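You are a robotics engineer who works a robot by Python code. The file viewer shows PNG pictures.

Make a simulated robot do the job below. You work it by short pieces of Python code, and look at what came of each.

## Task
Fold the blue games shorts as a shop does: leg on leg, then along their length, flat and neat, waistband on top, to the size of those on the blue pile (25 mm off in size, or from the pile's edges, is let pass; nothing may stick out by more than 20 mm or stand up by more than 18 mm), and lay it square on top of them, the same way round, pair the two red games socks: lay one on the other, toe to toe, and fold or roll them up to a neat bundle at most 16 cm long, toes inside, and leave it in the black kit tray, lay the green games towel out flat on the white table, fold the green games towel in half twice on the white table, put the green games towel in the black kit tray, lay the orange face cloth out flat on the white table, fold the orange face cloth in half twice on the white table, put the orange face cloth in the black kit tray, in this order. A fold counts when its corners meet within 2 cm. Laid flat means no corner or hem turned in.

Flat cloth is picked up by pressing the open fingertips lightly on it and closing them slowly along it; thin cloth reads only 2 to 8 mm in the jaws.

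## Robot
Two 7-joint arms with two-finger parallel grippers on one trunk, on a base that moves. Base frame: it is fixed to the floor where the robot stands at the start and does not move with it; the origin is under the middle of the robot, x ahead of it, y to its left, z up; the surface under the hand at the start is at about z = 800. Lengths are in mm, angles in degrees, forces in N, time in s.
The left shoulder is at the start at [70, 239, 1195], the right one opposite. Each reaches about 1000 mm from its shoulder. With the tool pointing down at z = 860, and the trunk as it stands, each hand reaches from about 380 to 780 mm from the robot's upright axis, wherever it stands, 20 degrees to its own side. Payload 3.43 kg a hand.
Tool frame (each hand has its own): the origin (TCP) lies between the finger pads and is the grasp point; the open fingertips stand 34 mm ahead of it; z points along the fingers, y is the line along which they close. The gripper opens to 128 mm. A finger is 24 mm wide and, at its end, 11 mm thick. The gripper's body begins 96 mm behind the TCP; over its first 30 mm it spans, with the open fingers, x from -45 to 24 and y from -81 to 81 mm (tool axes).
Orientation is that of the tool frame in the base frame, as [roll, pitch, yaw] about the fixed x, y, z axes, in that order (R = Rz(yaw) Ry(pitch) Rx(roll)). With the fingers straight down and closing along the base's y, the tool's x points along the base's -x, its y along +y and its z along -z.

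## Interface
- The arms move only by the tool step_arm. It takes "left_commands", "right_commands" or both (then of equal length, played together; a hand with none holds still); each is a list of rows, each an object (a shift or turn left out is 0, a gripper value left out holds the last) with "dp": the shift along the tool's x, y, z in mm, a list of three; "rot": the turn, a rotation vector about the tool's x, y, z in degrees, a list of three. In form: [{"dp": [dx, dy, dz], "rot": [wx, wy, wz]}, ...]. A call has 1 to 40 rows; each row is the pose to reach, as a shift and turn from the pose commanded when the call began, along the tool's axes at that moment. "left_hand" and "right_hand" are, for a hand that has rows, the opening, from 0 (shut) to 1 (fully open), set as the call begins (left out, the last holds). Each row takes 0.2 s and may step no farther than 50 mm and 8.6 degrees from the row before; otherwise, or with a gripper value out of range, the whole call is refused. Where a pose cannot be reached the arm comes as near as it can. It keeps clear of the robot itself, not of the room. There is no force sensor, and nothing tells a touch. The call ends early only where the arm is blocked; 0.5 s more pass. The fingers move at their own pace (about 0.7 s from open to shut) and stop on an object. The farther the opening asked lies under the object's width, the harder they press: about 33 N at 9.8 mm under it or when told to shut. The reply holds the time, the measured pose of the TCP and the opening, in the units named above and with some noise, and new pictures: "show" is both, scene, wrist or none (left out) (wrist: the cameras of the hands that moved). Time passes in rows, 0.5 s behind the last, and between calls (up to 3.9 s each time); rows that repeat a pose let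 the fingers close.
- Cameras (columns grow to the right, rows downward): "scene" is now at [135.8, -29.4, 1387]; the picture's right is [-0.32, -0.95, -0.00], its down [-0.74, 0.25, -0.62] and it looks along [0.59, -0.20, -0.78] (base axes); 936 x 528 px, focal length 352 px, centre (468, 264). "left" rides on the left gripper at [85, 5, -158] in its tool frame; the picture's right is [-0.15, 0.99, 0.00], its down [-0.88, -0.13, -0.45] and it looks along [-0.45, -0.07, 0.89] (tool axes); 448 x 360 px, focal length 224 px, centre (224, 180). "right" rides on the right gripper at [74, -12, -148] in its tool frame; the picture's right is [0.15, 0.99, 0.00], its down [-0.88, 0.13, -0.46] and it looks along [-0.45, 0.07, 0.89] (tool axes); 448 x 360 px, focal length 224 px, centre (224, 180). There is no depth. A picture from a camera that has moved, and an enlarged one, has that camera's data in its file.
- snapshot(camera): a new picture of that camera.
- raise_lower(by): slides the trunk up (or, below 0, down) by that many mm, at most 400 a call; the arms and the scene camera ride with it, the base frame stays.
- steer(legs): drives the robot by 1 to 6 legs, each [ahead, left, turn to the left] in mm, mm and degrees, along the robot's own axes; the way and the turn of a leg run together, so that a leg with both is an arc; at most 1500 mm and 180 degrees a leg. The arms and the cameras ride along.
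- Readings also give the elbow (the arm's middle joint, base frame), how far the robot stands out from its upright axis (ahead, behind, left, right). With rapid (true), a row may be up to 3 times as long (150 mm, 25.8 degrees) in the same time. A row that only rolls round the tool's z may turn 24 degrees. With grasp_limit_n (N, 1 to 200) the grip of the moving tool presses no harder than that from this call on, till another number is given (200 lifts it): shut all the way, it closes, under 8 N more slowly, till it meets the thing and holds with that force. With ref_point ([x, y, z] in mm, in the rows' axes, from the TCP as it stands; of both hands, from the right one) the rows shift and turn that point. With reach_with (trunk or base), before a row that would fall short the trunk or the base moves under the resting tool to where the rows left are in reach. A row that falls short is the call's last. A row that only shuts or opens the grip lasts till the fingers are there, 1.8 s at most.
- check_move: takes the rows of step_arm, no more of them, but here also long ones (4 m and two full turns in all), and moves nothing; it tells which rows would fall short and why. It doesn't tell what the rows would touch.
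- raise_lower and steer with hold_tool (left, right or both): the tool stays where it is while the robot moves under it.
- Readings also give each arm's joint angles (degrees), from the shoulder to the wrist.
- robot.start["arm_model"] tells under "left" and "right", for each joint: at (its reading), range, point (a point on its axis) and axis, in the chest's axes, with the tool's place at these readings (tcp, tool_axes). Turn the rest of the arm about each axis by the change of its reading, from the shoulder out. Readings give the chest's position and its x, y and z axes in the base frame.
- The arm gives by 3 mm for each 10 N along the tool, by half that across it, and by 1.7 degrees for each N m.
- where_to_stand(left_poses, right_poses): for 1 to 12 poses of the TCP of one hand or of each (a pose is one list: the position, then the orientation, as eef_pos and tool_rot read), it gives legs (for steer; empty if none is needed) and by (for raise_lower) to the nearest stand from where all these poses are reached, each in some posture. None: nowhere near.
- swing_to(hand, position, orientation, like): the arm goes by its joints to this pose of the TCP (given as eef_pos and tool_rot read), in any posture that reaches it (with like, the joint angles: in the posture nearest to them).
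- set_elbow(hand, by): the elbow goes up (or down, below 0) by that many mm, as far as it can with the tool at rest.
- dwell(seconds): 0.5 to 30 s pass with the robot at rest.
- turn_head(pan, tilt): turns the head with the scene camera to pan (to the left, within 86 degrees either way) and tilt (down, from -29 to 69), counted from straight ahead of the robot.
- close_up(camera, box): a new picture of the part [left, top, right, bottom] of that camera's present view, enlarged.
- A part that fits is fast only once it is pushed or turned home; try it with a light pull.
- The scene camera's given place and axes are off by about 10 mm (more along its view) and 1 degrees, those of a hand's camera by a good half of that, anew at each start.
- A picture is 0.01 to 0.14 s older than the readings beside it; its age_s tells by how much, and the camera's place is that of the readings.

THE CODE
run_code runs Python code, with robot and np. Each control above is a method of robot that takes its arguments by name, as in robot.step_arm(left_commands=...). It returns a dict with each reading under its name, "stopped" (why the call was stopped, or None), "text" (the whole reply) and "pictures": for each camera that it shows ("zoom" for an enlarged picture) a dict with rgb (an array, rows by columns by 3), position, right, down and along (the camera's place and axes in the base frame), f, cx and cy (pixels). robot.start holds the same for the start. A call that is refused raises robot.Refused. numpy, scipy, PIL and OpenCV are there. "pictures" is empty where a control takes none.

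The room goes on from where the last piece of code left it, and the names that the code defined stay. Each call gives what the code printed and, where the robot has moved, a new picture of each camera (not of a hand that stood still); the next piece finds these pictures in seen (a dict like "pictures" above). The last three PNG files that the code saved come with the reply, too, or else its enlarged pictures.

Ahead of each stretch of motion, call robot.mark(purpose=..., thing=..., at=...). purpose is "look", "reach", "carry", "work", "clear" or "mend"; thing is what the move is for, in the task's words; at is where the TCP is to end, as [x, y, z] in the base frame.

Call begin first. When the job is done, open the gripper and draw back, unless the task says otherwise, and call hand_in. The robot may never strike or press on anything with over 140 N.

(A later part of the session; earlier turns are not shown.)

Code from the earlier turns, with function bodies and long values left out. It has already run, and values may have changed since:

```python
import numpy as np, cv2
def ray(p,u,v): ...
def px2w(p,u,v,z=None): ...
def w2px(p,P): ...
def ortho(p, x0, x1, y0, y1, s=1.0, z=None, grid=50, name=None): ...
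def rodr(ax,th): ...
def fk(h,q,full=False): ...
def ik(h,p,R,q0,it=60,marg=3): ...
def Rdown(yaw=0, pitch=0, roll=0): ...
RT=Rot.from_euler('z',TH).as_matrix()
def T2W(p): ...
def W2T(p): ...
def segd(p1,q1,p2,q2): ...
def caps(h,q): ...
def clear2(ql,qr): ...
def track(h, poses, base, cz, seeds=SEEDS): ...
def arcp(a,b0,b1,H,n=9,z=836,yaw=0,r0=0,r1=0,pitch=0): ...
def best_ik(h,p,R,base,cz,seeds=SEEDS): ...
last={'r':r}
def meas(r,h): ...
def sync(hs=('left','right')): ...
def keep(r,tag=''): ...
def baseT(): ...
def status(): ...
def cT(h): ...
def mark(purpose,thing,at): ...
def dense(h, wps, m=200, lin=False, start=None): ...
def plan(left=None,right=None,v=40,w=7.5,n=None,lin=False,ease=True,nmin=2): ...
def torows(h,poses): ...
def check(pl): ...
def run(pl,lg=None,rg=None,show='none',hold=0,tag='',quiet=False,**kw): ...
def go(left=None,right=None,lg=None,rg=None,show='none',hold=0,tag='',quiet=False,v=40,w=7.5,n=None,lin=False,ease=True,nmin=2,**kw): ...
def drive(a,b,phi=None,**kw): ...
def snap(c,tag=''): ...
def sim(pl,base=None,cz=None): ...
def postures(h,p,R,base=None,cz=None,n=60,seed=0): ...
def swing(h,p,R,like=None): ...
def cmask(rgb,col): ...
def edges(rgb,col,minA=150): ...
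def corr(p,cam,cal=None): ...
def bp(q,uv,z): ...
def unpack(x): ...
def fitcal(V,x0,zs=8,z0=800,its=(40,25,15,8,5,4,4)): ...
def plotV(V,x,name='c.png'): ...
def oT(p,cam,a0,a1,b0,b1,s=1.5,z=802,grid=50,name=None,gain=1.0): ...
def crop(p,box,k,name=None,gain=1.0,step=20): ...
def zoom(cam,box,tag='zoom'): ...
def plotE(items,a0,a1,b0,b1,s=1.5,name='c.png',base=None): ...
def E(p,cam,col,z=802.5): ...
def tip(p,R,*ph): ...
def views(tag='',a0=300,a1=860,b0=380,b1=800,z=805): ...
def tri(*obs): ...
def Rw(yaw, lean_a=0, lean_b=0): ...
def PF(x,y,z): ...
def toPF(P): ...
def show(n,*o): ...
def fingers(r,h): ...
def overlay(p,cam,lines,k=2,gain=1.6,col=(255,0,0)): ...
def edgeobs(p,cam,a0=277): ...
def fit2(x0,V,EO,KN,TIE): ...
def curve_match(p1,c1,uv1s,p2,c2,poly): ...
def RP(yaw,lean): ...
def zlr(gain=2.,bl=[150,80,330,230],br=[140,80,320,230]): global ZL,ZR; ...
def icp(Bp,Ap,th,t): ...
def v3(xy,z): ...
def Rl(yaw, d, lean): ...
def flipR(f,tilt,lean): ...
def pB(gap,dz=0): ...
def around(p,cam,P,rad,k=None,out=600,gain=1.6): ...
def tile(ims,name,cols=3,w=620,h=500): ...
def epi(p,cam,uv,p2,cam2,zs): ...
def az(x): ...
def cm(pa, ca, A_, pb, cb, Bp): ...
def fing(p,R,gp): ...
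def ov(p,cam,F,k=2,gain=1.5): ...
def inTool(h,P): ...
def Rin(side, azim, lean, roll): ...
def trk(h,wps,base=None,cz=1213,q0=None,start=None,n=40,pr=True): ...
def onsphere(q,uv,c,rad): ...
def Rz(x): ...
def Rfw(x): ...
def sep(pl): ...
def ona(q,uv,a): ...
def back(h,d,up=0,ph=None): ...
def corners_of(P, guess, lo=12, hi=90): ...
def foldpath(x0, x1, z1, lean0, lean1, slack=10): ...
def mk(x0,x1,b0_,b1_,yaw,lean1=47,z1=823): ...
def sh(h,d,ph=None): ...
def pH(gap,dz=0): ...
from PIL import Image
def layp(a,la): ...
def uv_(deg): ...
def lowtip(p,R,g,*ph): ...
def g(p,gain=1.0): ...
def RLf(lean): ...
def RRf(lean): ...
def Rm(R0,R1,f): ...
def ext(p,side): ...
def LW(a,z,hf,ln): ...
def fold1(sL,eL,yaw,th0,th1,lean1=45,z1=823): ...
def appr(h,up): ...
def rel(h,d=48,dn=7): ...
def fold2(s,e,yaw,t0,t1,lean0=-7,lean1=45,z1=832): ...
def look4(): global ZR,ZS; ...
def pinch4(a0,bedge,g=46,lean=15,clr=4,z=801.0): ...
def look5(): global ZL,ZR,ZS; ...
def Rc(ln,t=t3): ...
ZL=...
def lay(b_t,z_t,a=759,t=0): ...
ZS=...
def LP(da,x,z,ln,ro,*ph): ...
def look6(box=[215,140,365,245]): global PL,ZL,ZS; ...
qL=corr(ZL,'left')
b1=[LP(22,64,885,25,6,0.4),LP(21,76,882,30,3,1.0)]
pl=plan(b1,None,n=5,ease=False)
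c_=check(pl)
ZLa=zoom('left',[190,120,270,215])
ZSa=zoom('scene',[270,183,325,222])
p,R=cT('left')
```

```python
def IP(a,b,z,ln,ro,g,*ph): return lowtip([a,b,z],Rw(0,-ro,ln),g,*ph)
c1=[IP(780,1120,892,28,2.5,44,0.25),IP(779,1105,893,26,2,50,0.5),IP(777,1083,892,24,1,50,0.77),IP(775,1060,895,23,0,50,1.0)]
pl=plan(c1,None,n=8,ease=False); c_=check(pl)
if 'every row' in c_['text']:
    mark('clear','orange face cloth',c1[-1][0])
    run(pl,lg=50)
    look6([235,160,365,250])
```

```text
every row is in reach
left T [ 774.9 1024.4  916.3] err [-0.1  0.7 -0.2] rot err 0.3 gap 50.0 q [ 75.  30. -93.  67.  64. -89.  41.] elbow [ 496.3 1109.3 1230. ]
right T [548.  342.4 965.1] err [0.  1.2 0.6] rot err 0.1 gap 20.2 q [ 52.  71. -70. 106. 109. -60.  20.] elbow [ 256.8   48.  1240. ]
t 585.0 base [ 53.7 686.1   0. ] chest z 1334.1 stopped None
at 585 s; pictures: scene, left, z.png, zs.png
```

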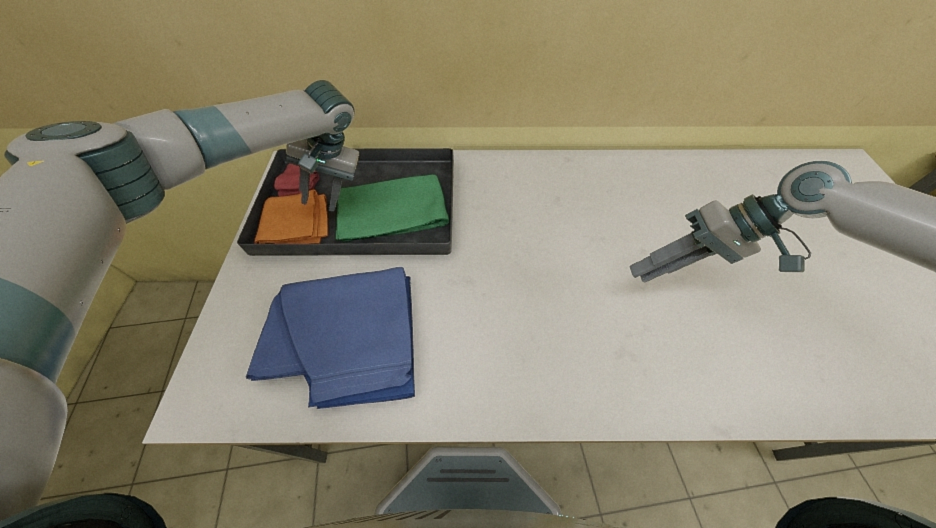

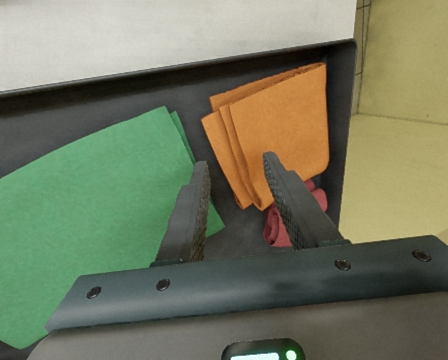

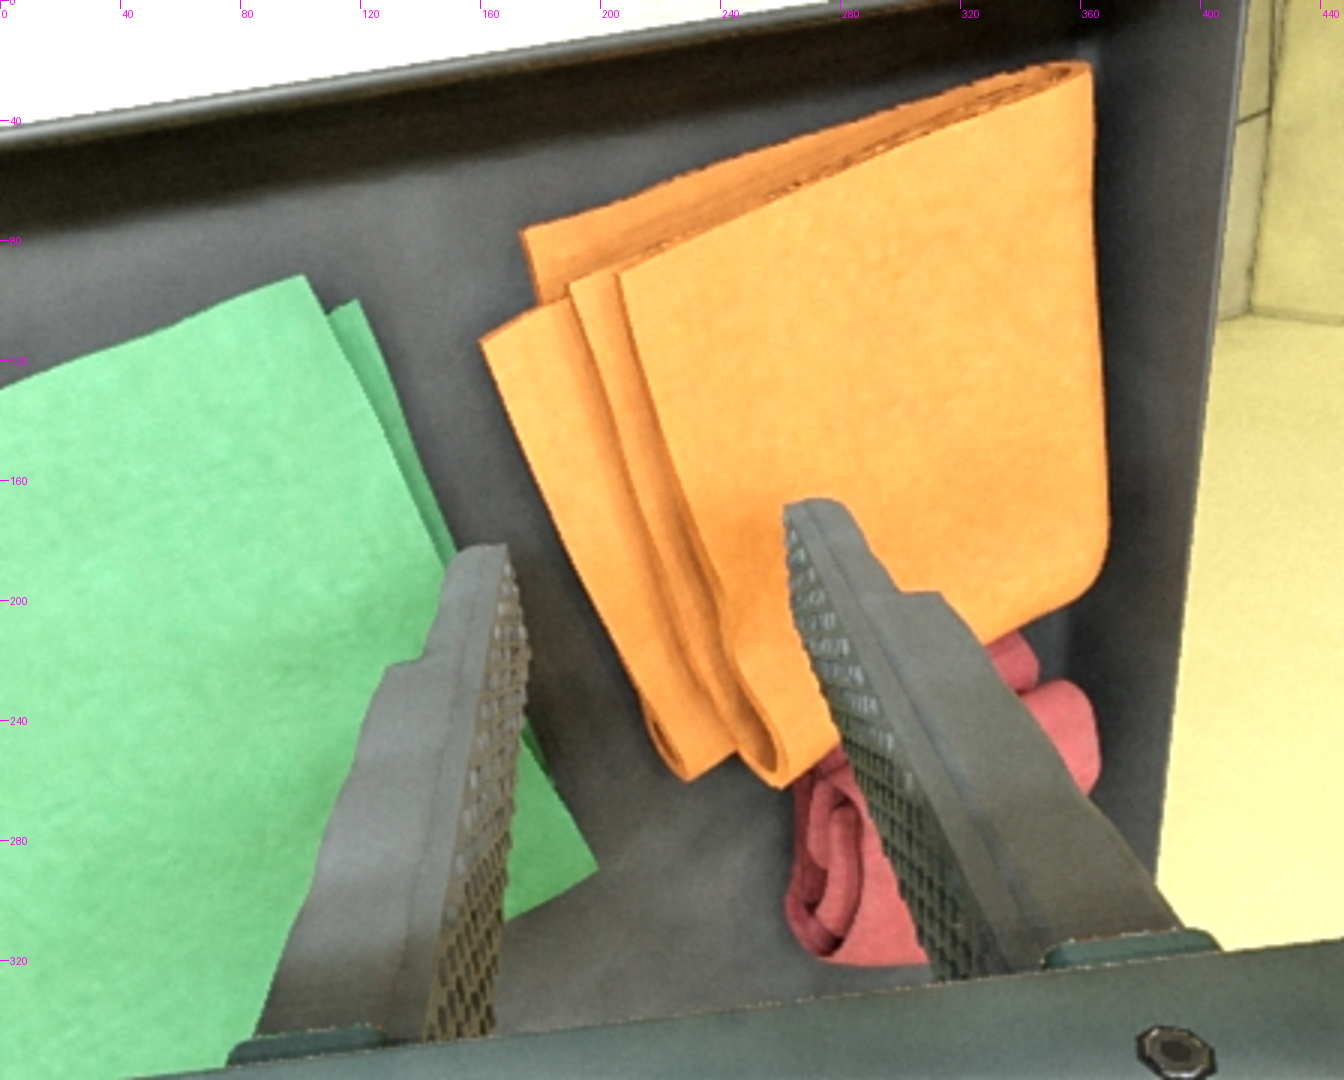

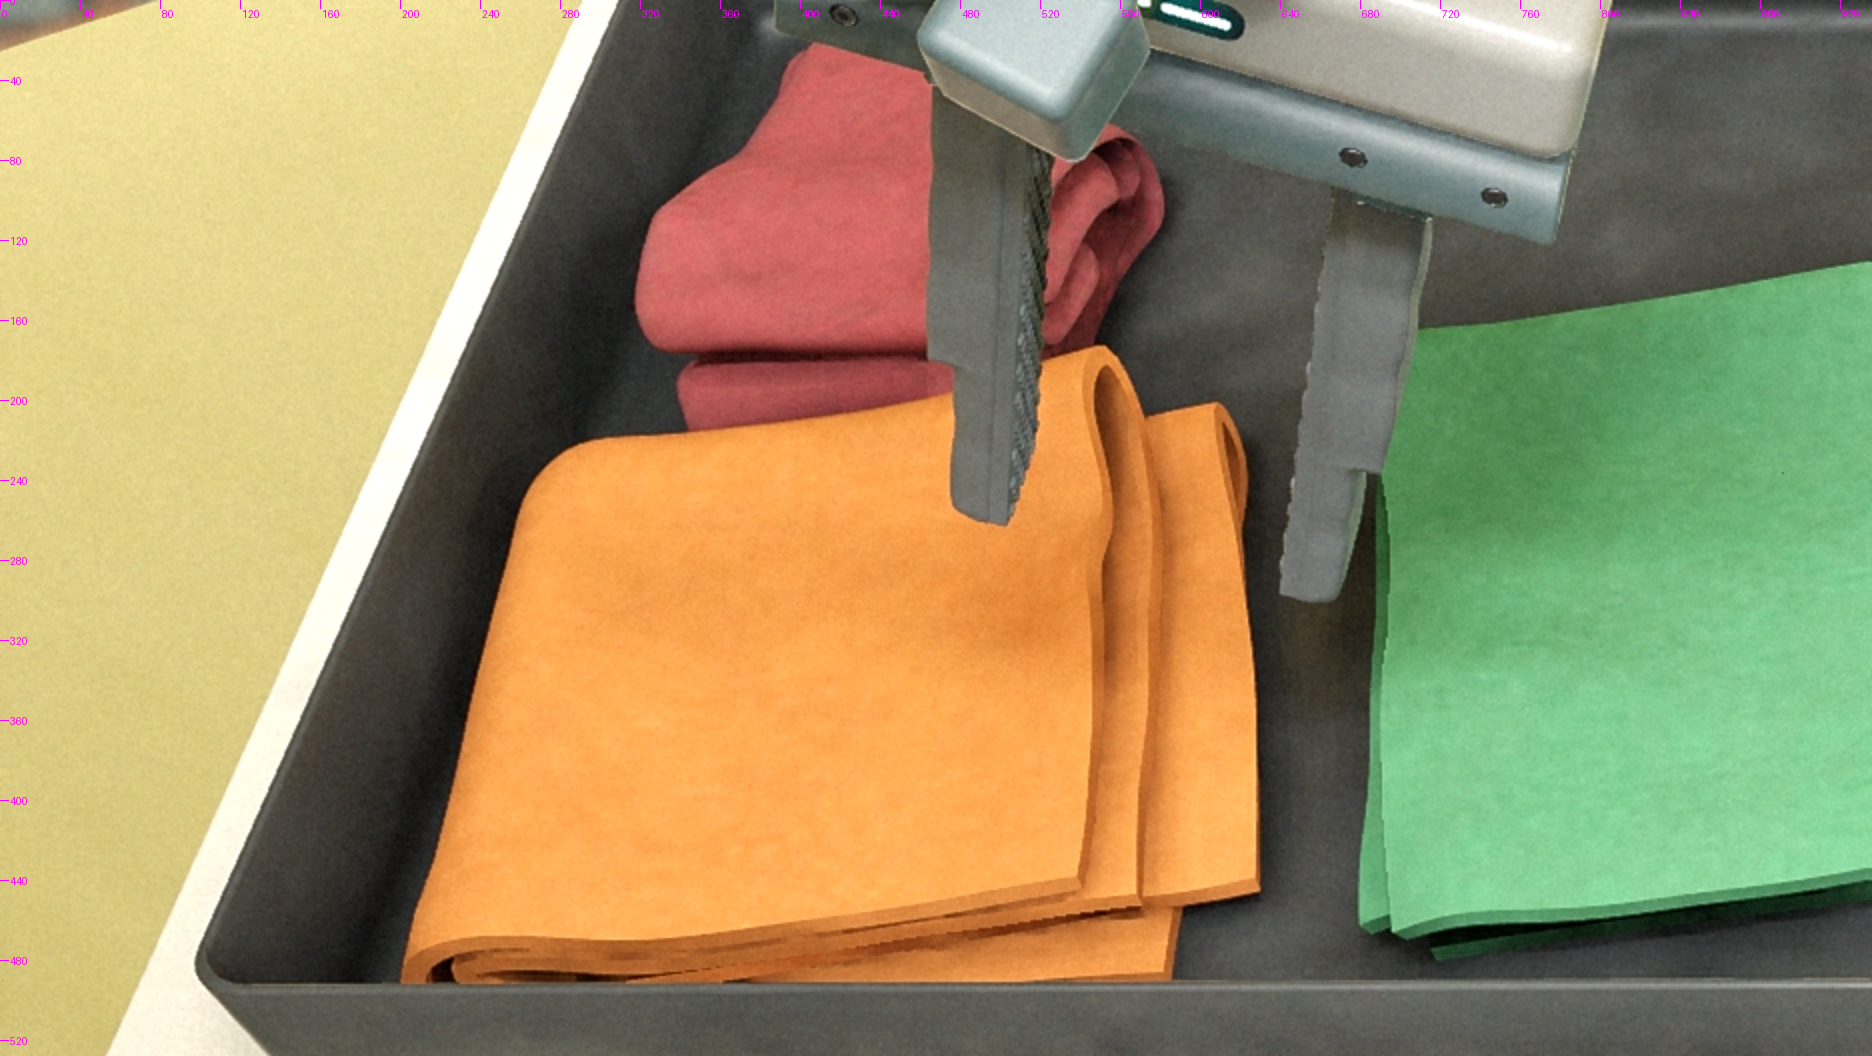

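```python
def spread(C):
    C=np.array(C); print(np.linalg.norm(C[:,None,:2]-C[None,:,:2],axis=-1).round(1))
C=[]
for nm,us,ul in(('L1',(584,488),(174,77)),('L2',(629,443),(161,113)),('L3',(570,450),(190,94)),('L4',(540,441),(206,92))):
    X,e=tri((ZS,'scene',us),(ZL,'left',ul)); C.append(X); print(nm,X.round(1),round(e,1))
spread(C)
print('L12 loop',tri((ZL,'left',(229,258)),(ZS,'scene',(614,207))))
print('L34 loop',tri((ZL,'left',(260,260)),(ZS,'scene',(555,178))))
print('hinge near',tri((ZL,'left',(362,22)),(ZS,'scene',(205,480))))
print('hinge far',tri((ZL,'left',(366,188)),(ZS,'scene',(270,237))))
oT(ZL,'left',670,900,990,1230,s=4.5,z=818,grid=20,name='o.png',gain=1.3)
ZH=zoom('left',[240,55,340,135]); crop(ZH,(0,0,448,360),3,'z.png',gain=1.4,step=40)
```

```text
L1 [ 717.4 1049.8  808.1] 0.3
L2 [ 738.3 1034.6  811.9] 0.7
L3 [ 728.8 1054.8  819.4] 0.7
L4 [ 728.6 1064.4  825.7] 0.2
[[ 0.  25.9 12.5 18.5]
 [25.9  0.  22.3 31.4]
 [12.5 22.3  0.   9.6]
 [18.5 31.4  9.6  0. ]]
L12 loop (array([ 867. , 1067.4,  820.7]), np.float64(1.0991850992266325))
L34 loop (array([ 859.9, 1082.7,  846.6]), np.float64(0.638035555021856))
hinge near (array([ 703.3, 1191.9,  831.5]), np.float64(0.6265421036590636))
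hinge far (array([ 843.7, 1213.1,  825.1]), np.float64(0.503067353649019))
at 585 s; pictures: o.png, z.png
```

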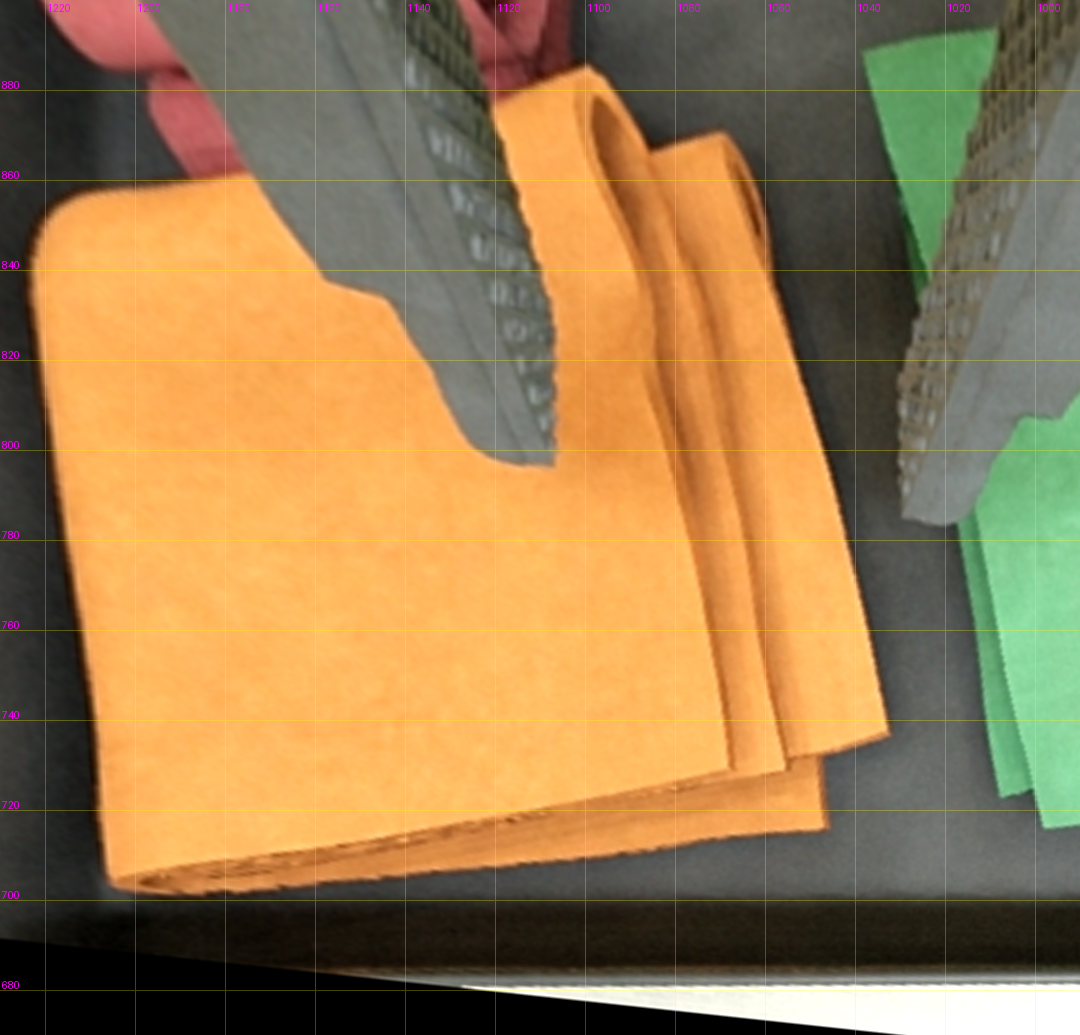

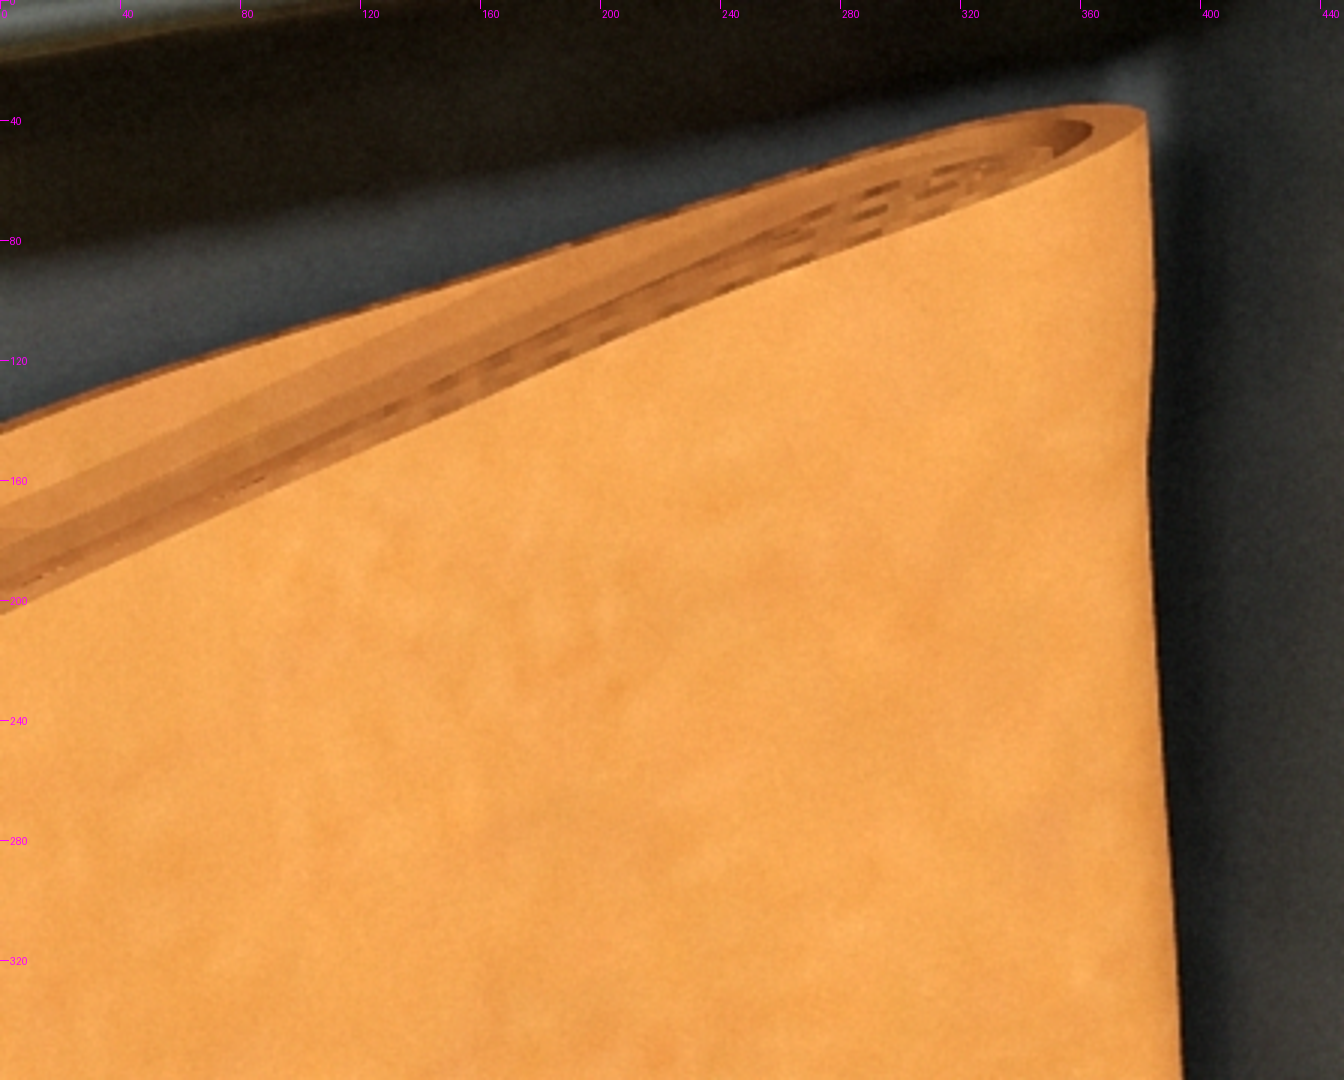

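```python
C1,C2=C[0][:2].copy(),C[1][:2].copy()
uu=(C1-C2)/np.linalg.norm(C1-C2); dd=np.array([uu[1],-uu[0]]); psi=np.degrees(np.arctan2(-uu[0],uu[1])); print(uu,dd,psi)
Rt=Rdown(psi); cc=(C1+C2)/2-4.5*dd
hov=tip([cc[0],cc[1]-0.6,846],Rt)
p,R=cT('left')
pl=plan([(0.45*p+0.55*hov[0]+[4,0,10],Rm(R,Rt,0.62),0.55),hov+(1.0,)],None,v=20)
print(len(pl['left'])); c_=check(pl)
print([round(float((p+34*R[:,2])[2])) for p,R in pl['left']])
if 'every row' in c_['text']:
    mark('mend','orange face cloth, lower corners',hov[0])
    run(pl,lg=20)
    ZL=zoom('left',[170,110,300,215]); 
    q=corr(ZL,'left'); pm,Rmm=meas(last['r'],'left'); pm=W2T(pm); Rmm=RT.T@Rmm
    im=overlay(ZL,'left',fing(pm,Rmm,20)+fing(pm-[0,0,846-808.5],Rmm,20)[1::2],k=3,gain=1.4); Image.fromarray(im).save('z.png')
    oT(ZL,'left',690,780,1000,1090,s=10,z=810,grid=10,name='o.png',gain=1.4)
    ZS=zoom('scene',[285,205,355,250]); crop(ZS,(0,0,936,528),1,'zs.png',gain=1.5,step=40)
```

```text
[-0.8  0.6] [0.6 0.8] 54.0634458984289
11
every row is in reach
[885, 884, 882, 879, 876, 873, 868, 862, 854, 848, 846]
left T [ 725.  1038.6  879.3] err [-0.2  0.6 -0.7] rot err 0.2 gap 20.0 q [ 65.  43. -80.  76.  74. -78.  87.] elbow [ 429.1 1191.  1196. ]
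right T [548.2 342.7 965.2] err [0.2 1.5 0.7] rot err 0.1 gap 20.2 q [ 52.  71. -70. 106. 109. -61.  20.] elbow [ 256.8   48.  1240. ]
t 587.8 base [ 53.7 686.1   0. ] chest z 1333.3 stopped None
at 588 s; pictures: scene, left, z.png, o.png, zs.png
```

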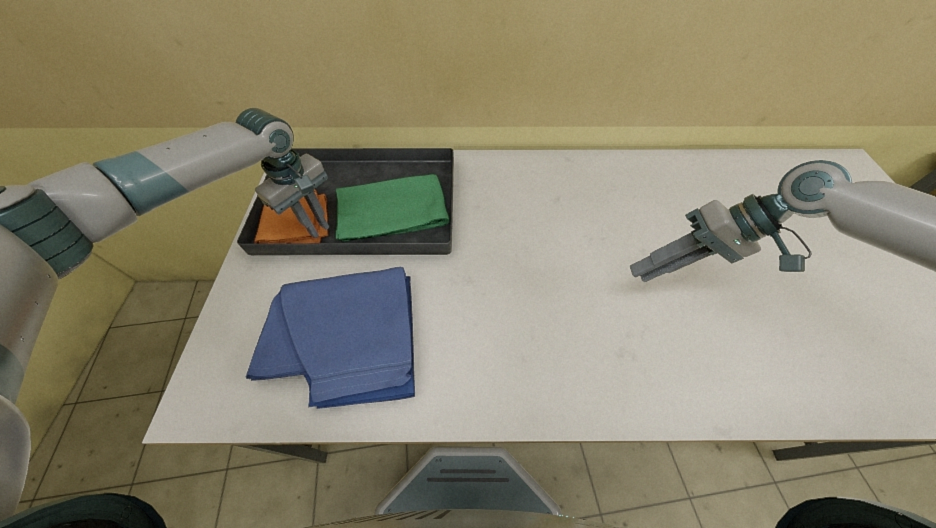

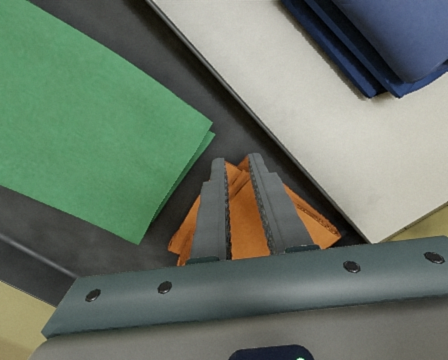

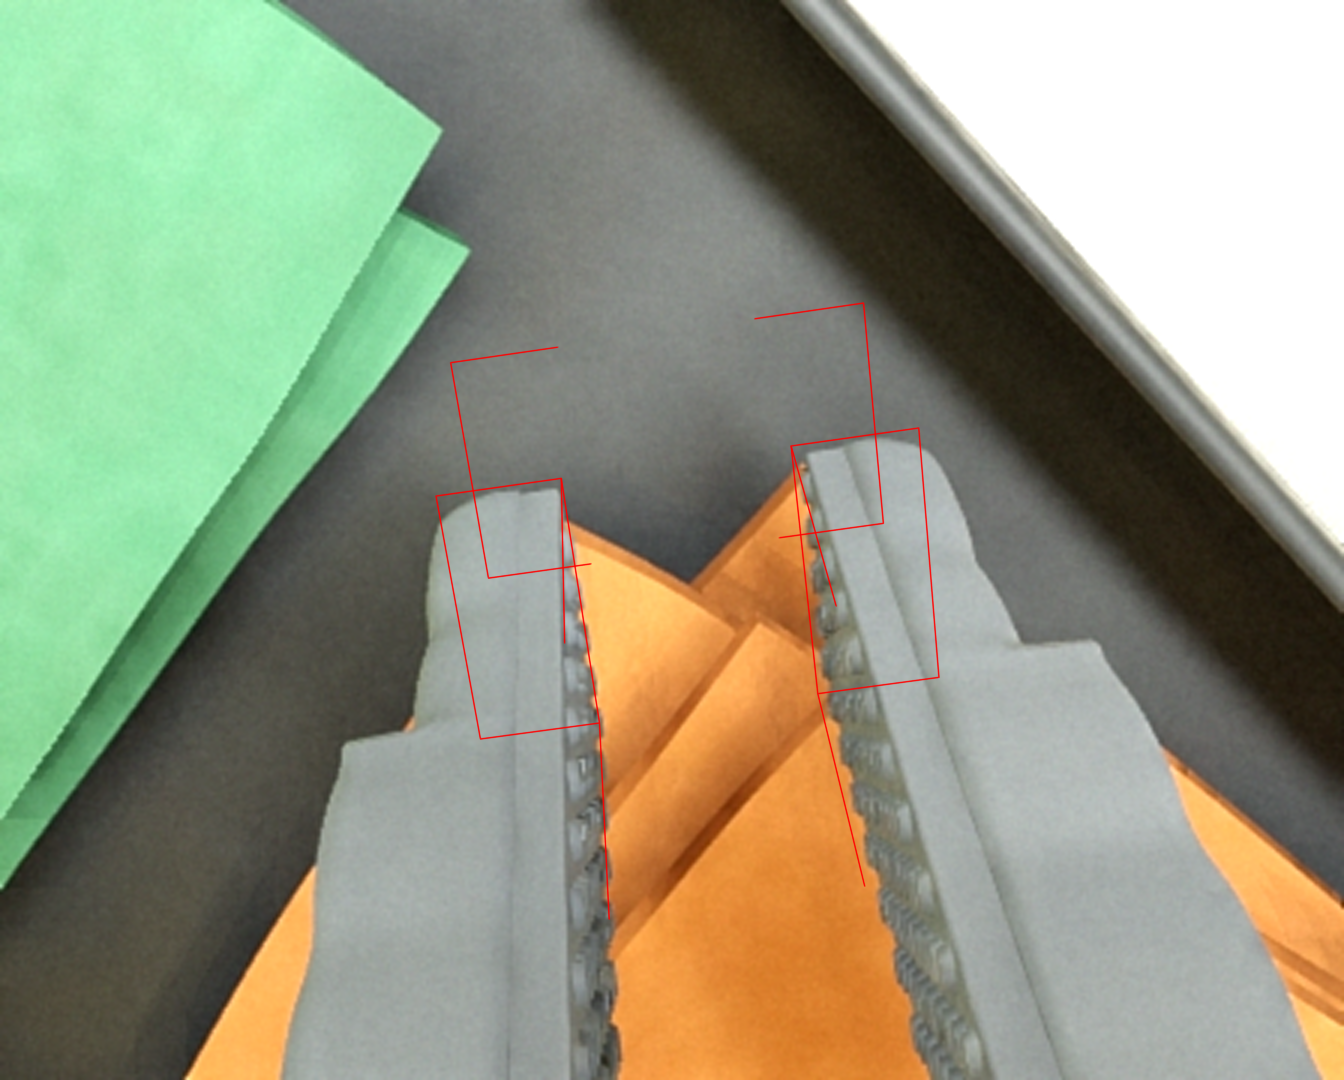

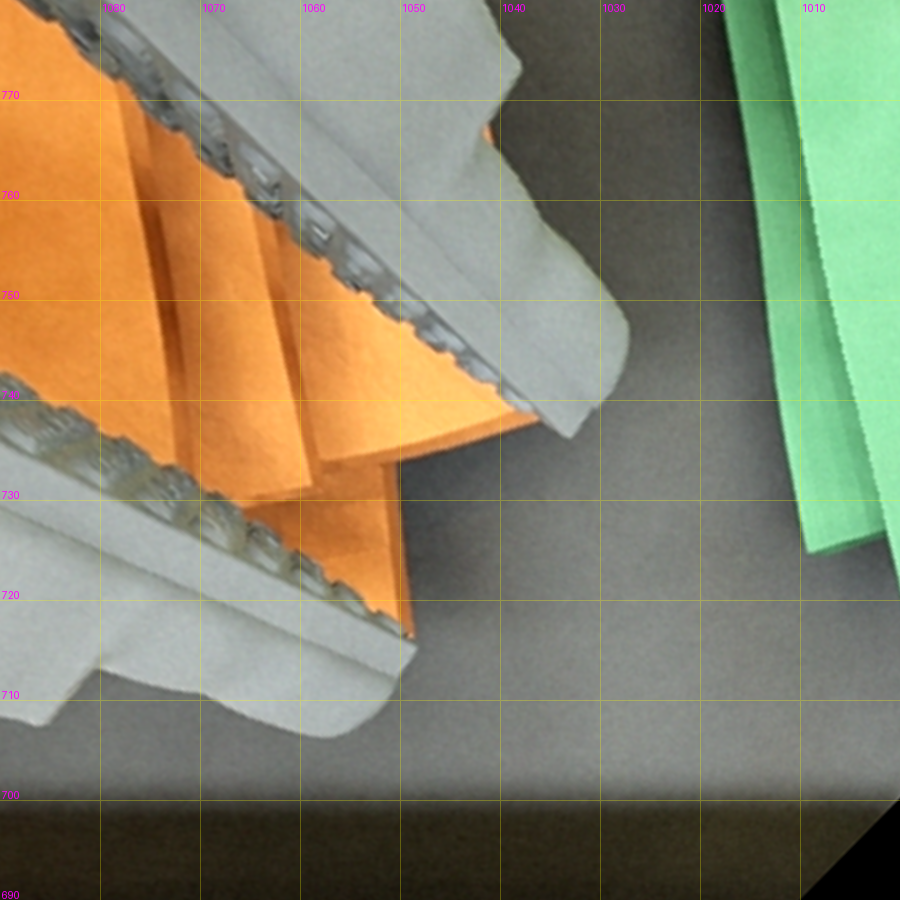

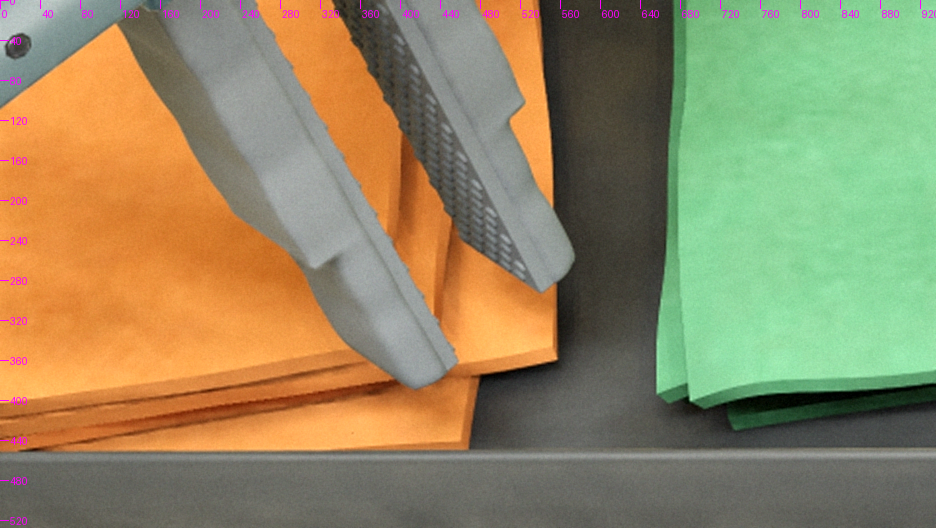

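```python
cc2=cc+0.8*dd+np.array([0.2,-0.6])
dn=tip([cc2[0],cc2[1],807.6],Rt)
mark('mend','orange face cloth, lower corners',dn[0])
go([dn],None,v=14,hold=1)
def look7():
    global ZL,ZS
    ZL=zoom('left',[150,110,320,250]); crop(ZL,(0,0,448,360),3,'z.png',gain=1.4,step=40)
    ZS=zoom('scene',[245,185,355,250]); crop(ZS,(0,0,936,528),2,'zs.png',gain=1.5,step=40)
look7()
```

```text
left T [ 725.6 1039.2  841.6] err [-0.3  0.6 -0. ] rot err 0.2 gap 20.0 q [ 62.  41. -80.  72.  73. -75.  85.] elbow [ 429.5 1180.3 1177. ]
right T [548.1 342.9 965.3] err [0.  1.7 0.8] rot err 0.1 gap 20.2 q [ 52.  71. -70. 106. 109. -61.  20.] elbow [ 256.8   48.  1240. ]
t 588.9 base [ 53.7 686.1   0. ] chest z 1333.4 stopped None
at 589 s; pictures: scene, left, z.png, zs.png
```

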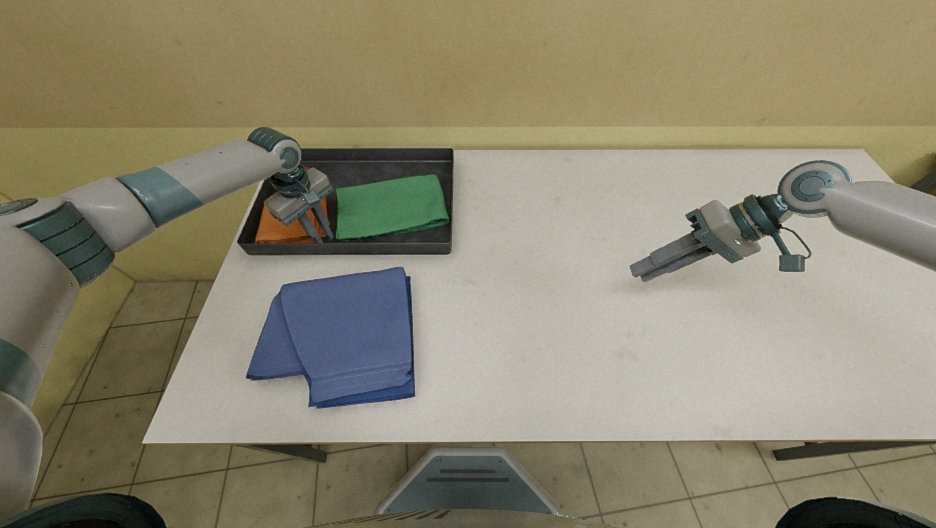

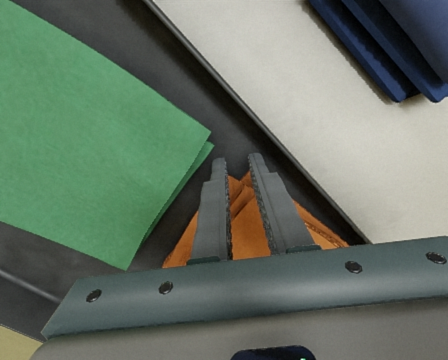

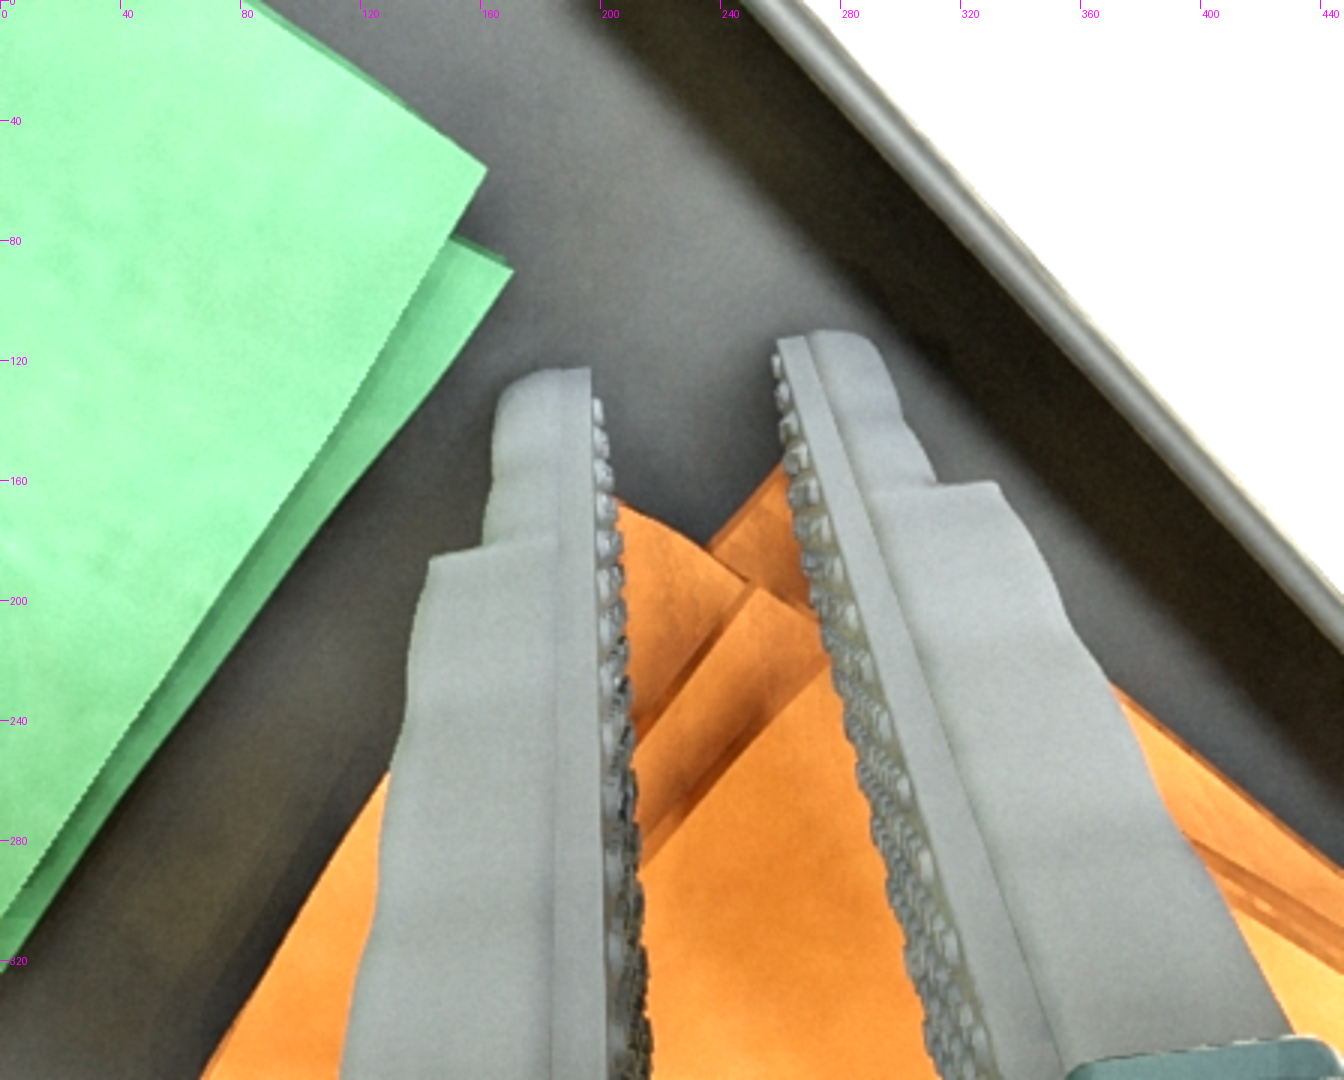

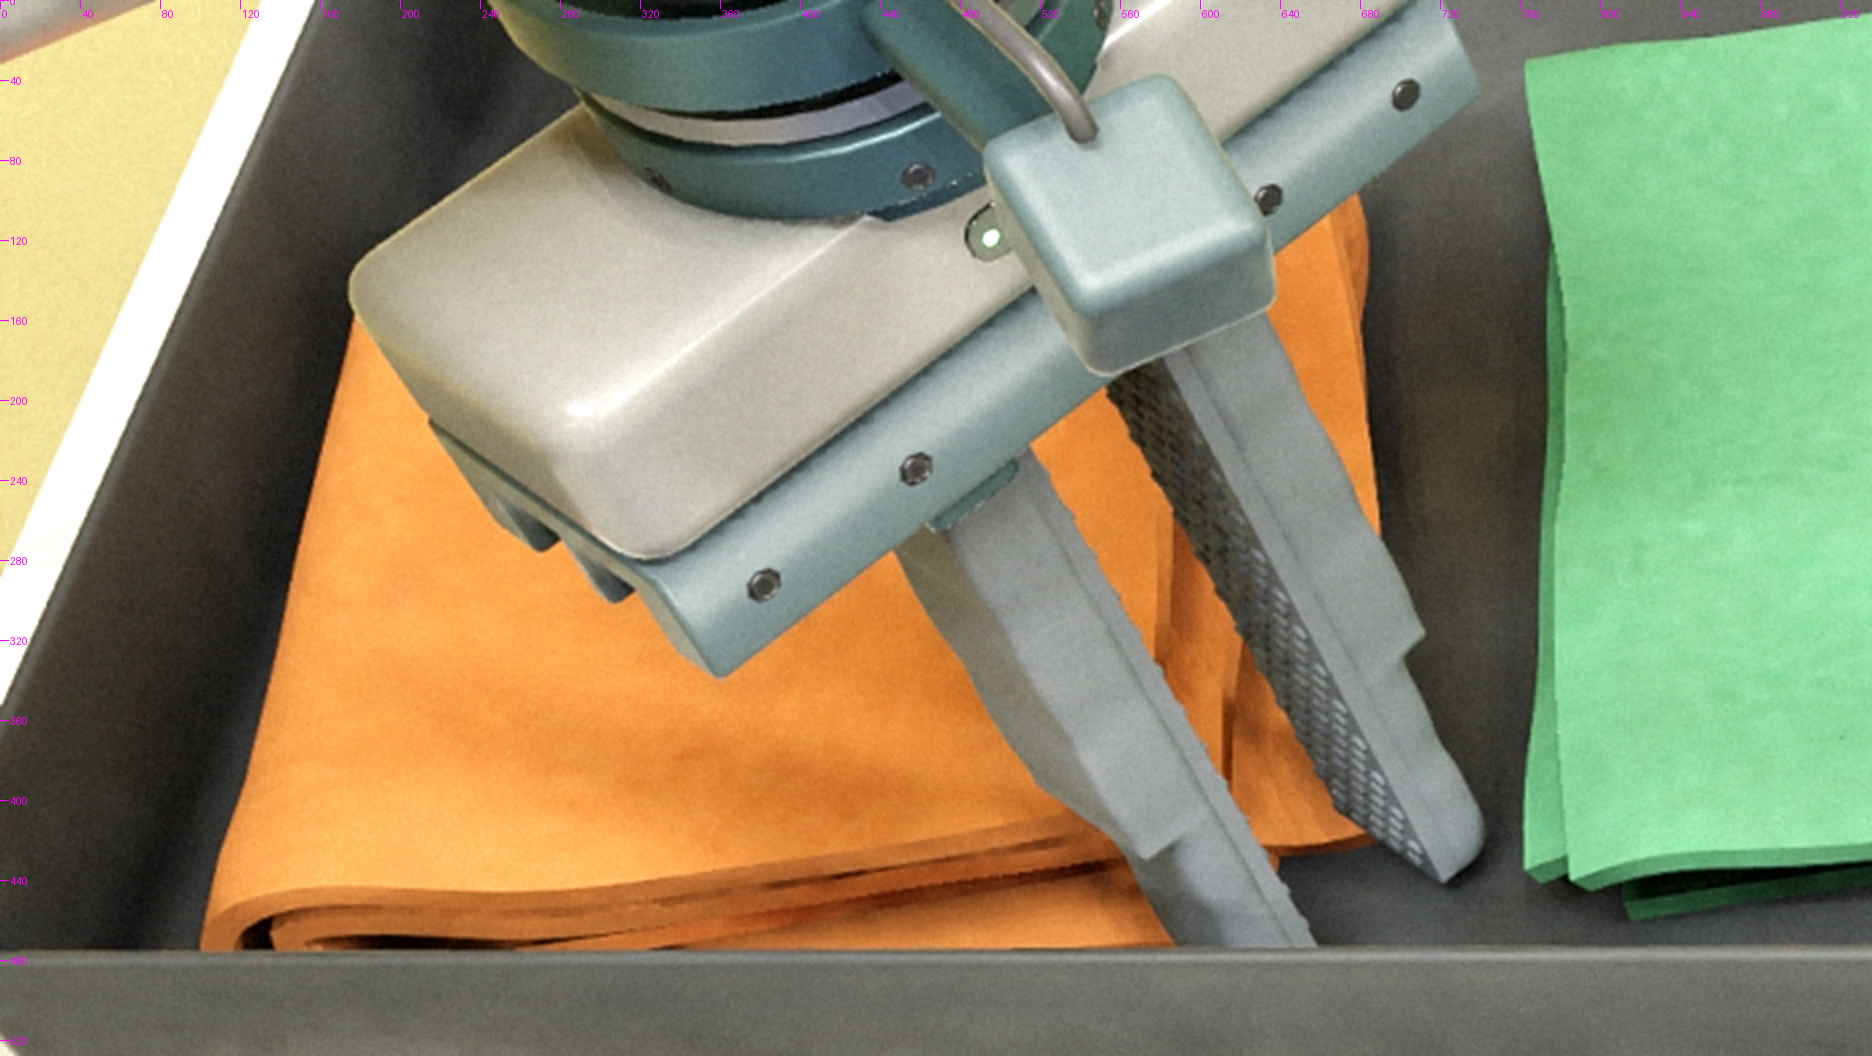

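```python
p,R=cT('left'); U=np.r_[uu,0]
ps=[(p+U*min(9,1.8*k)+[0,0,-0.8],R) for k in range(1,7)]
mark('mend','orange face cloth, lower corners',ps[-1][0])
run({'left':ps},lg=2,grasp_limit_n=7)
look7()
```

```text
left T [ 719.  1043.8  840.9] err [ 0.4 -0.1  0.1] rot err 0.3 gap 0.0 q [ 62.  42. -80.  73.  72. -75.  86.] elbow [ 424.4 1186.7 1177. ]
right T [547.9 342.7 965.2] err [-0.1  1.5  0.7] rot err 0.1 gap 20.2 q [ 52.  71. -70. 106. 109. -61.  20.] elbow [ 256.8   48.  1240. ]
t 590.1 base [ 53.7 686.1   0. ] chest z 1333.3 stopped None
at 590 s; pictures: scene, left, z.png, zs.png
```

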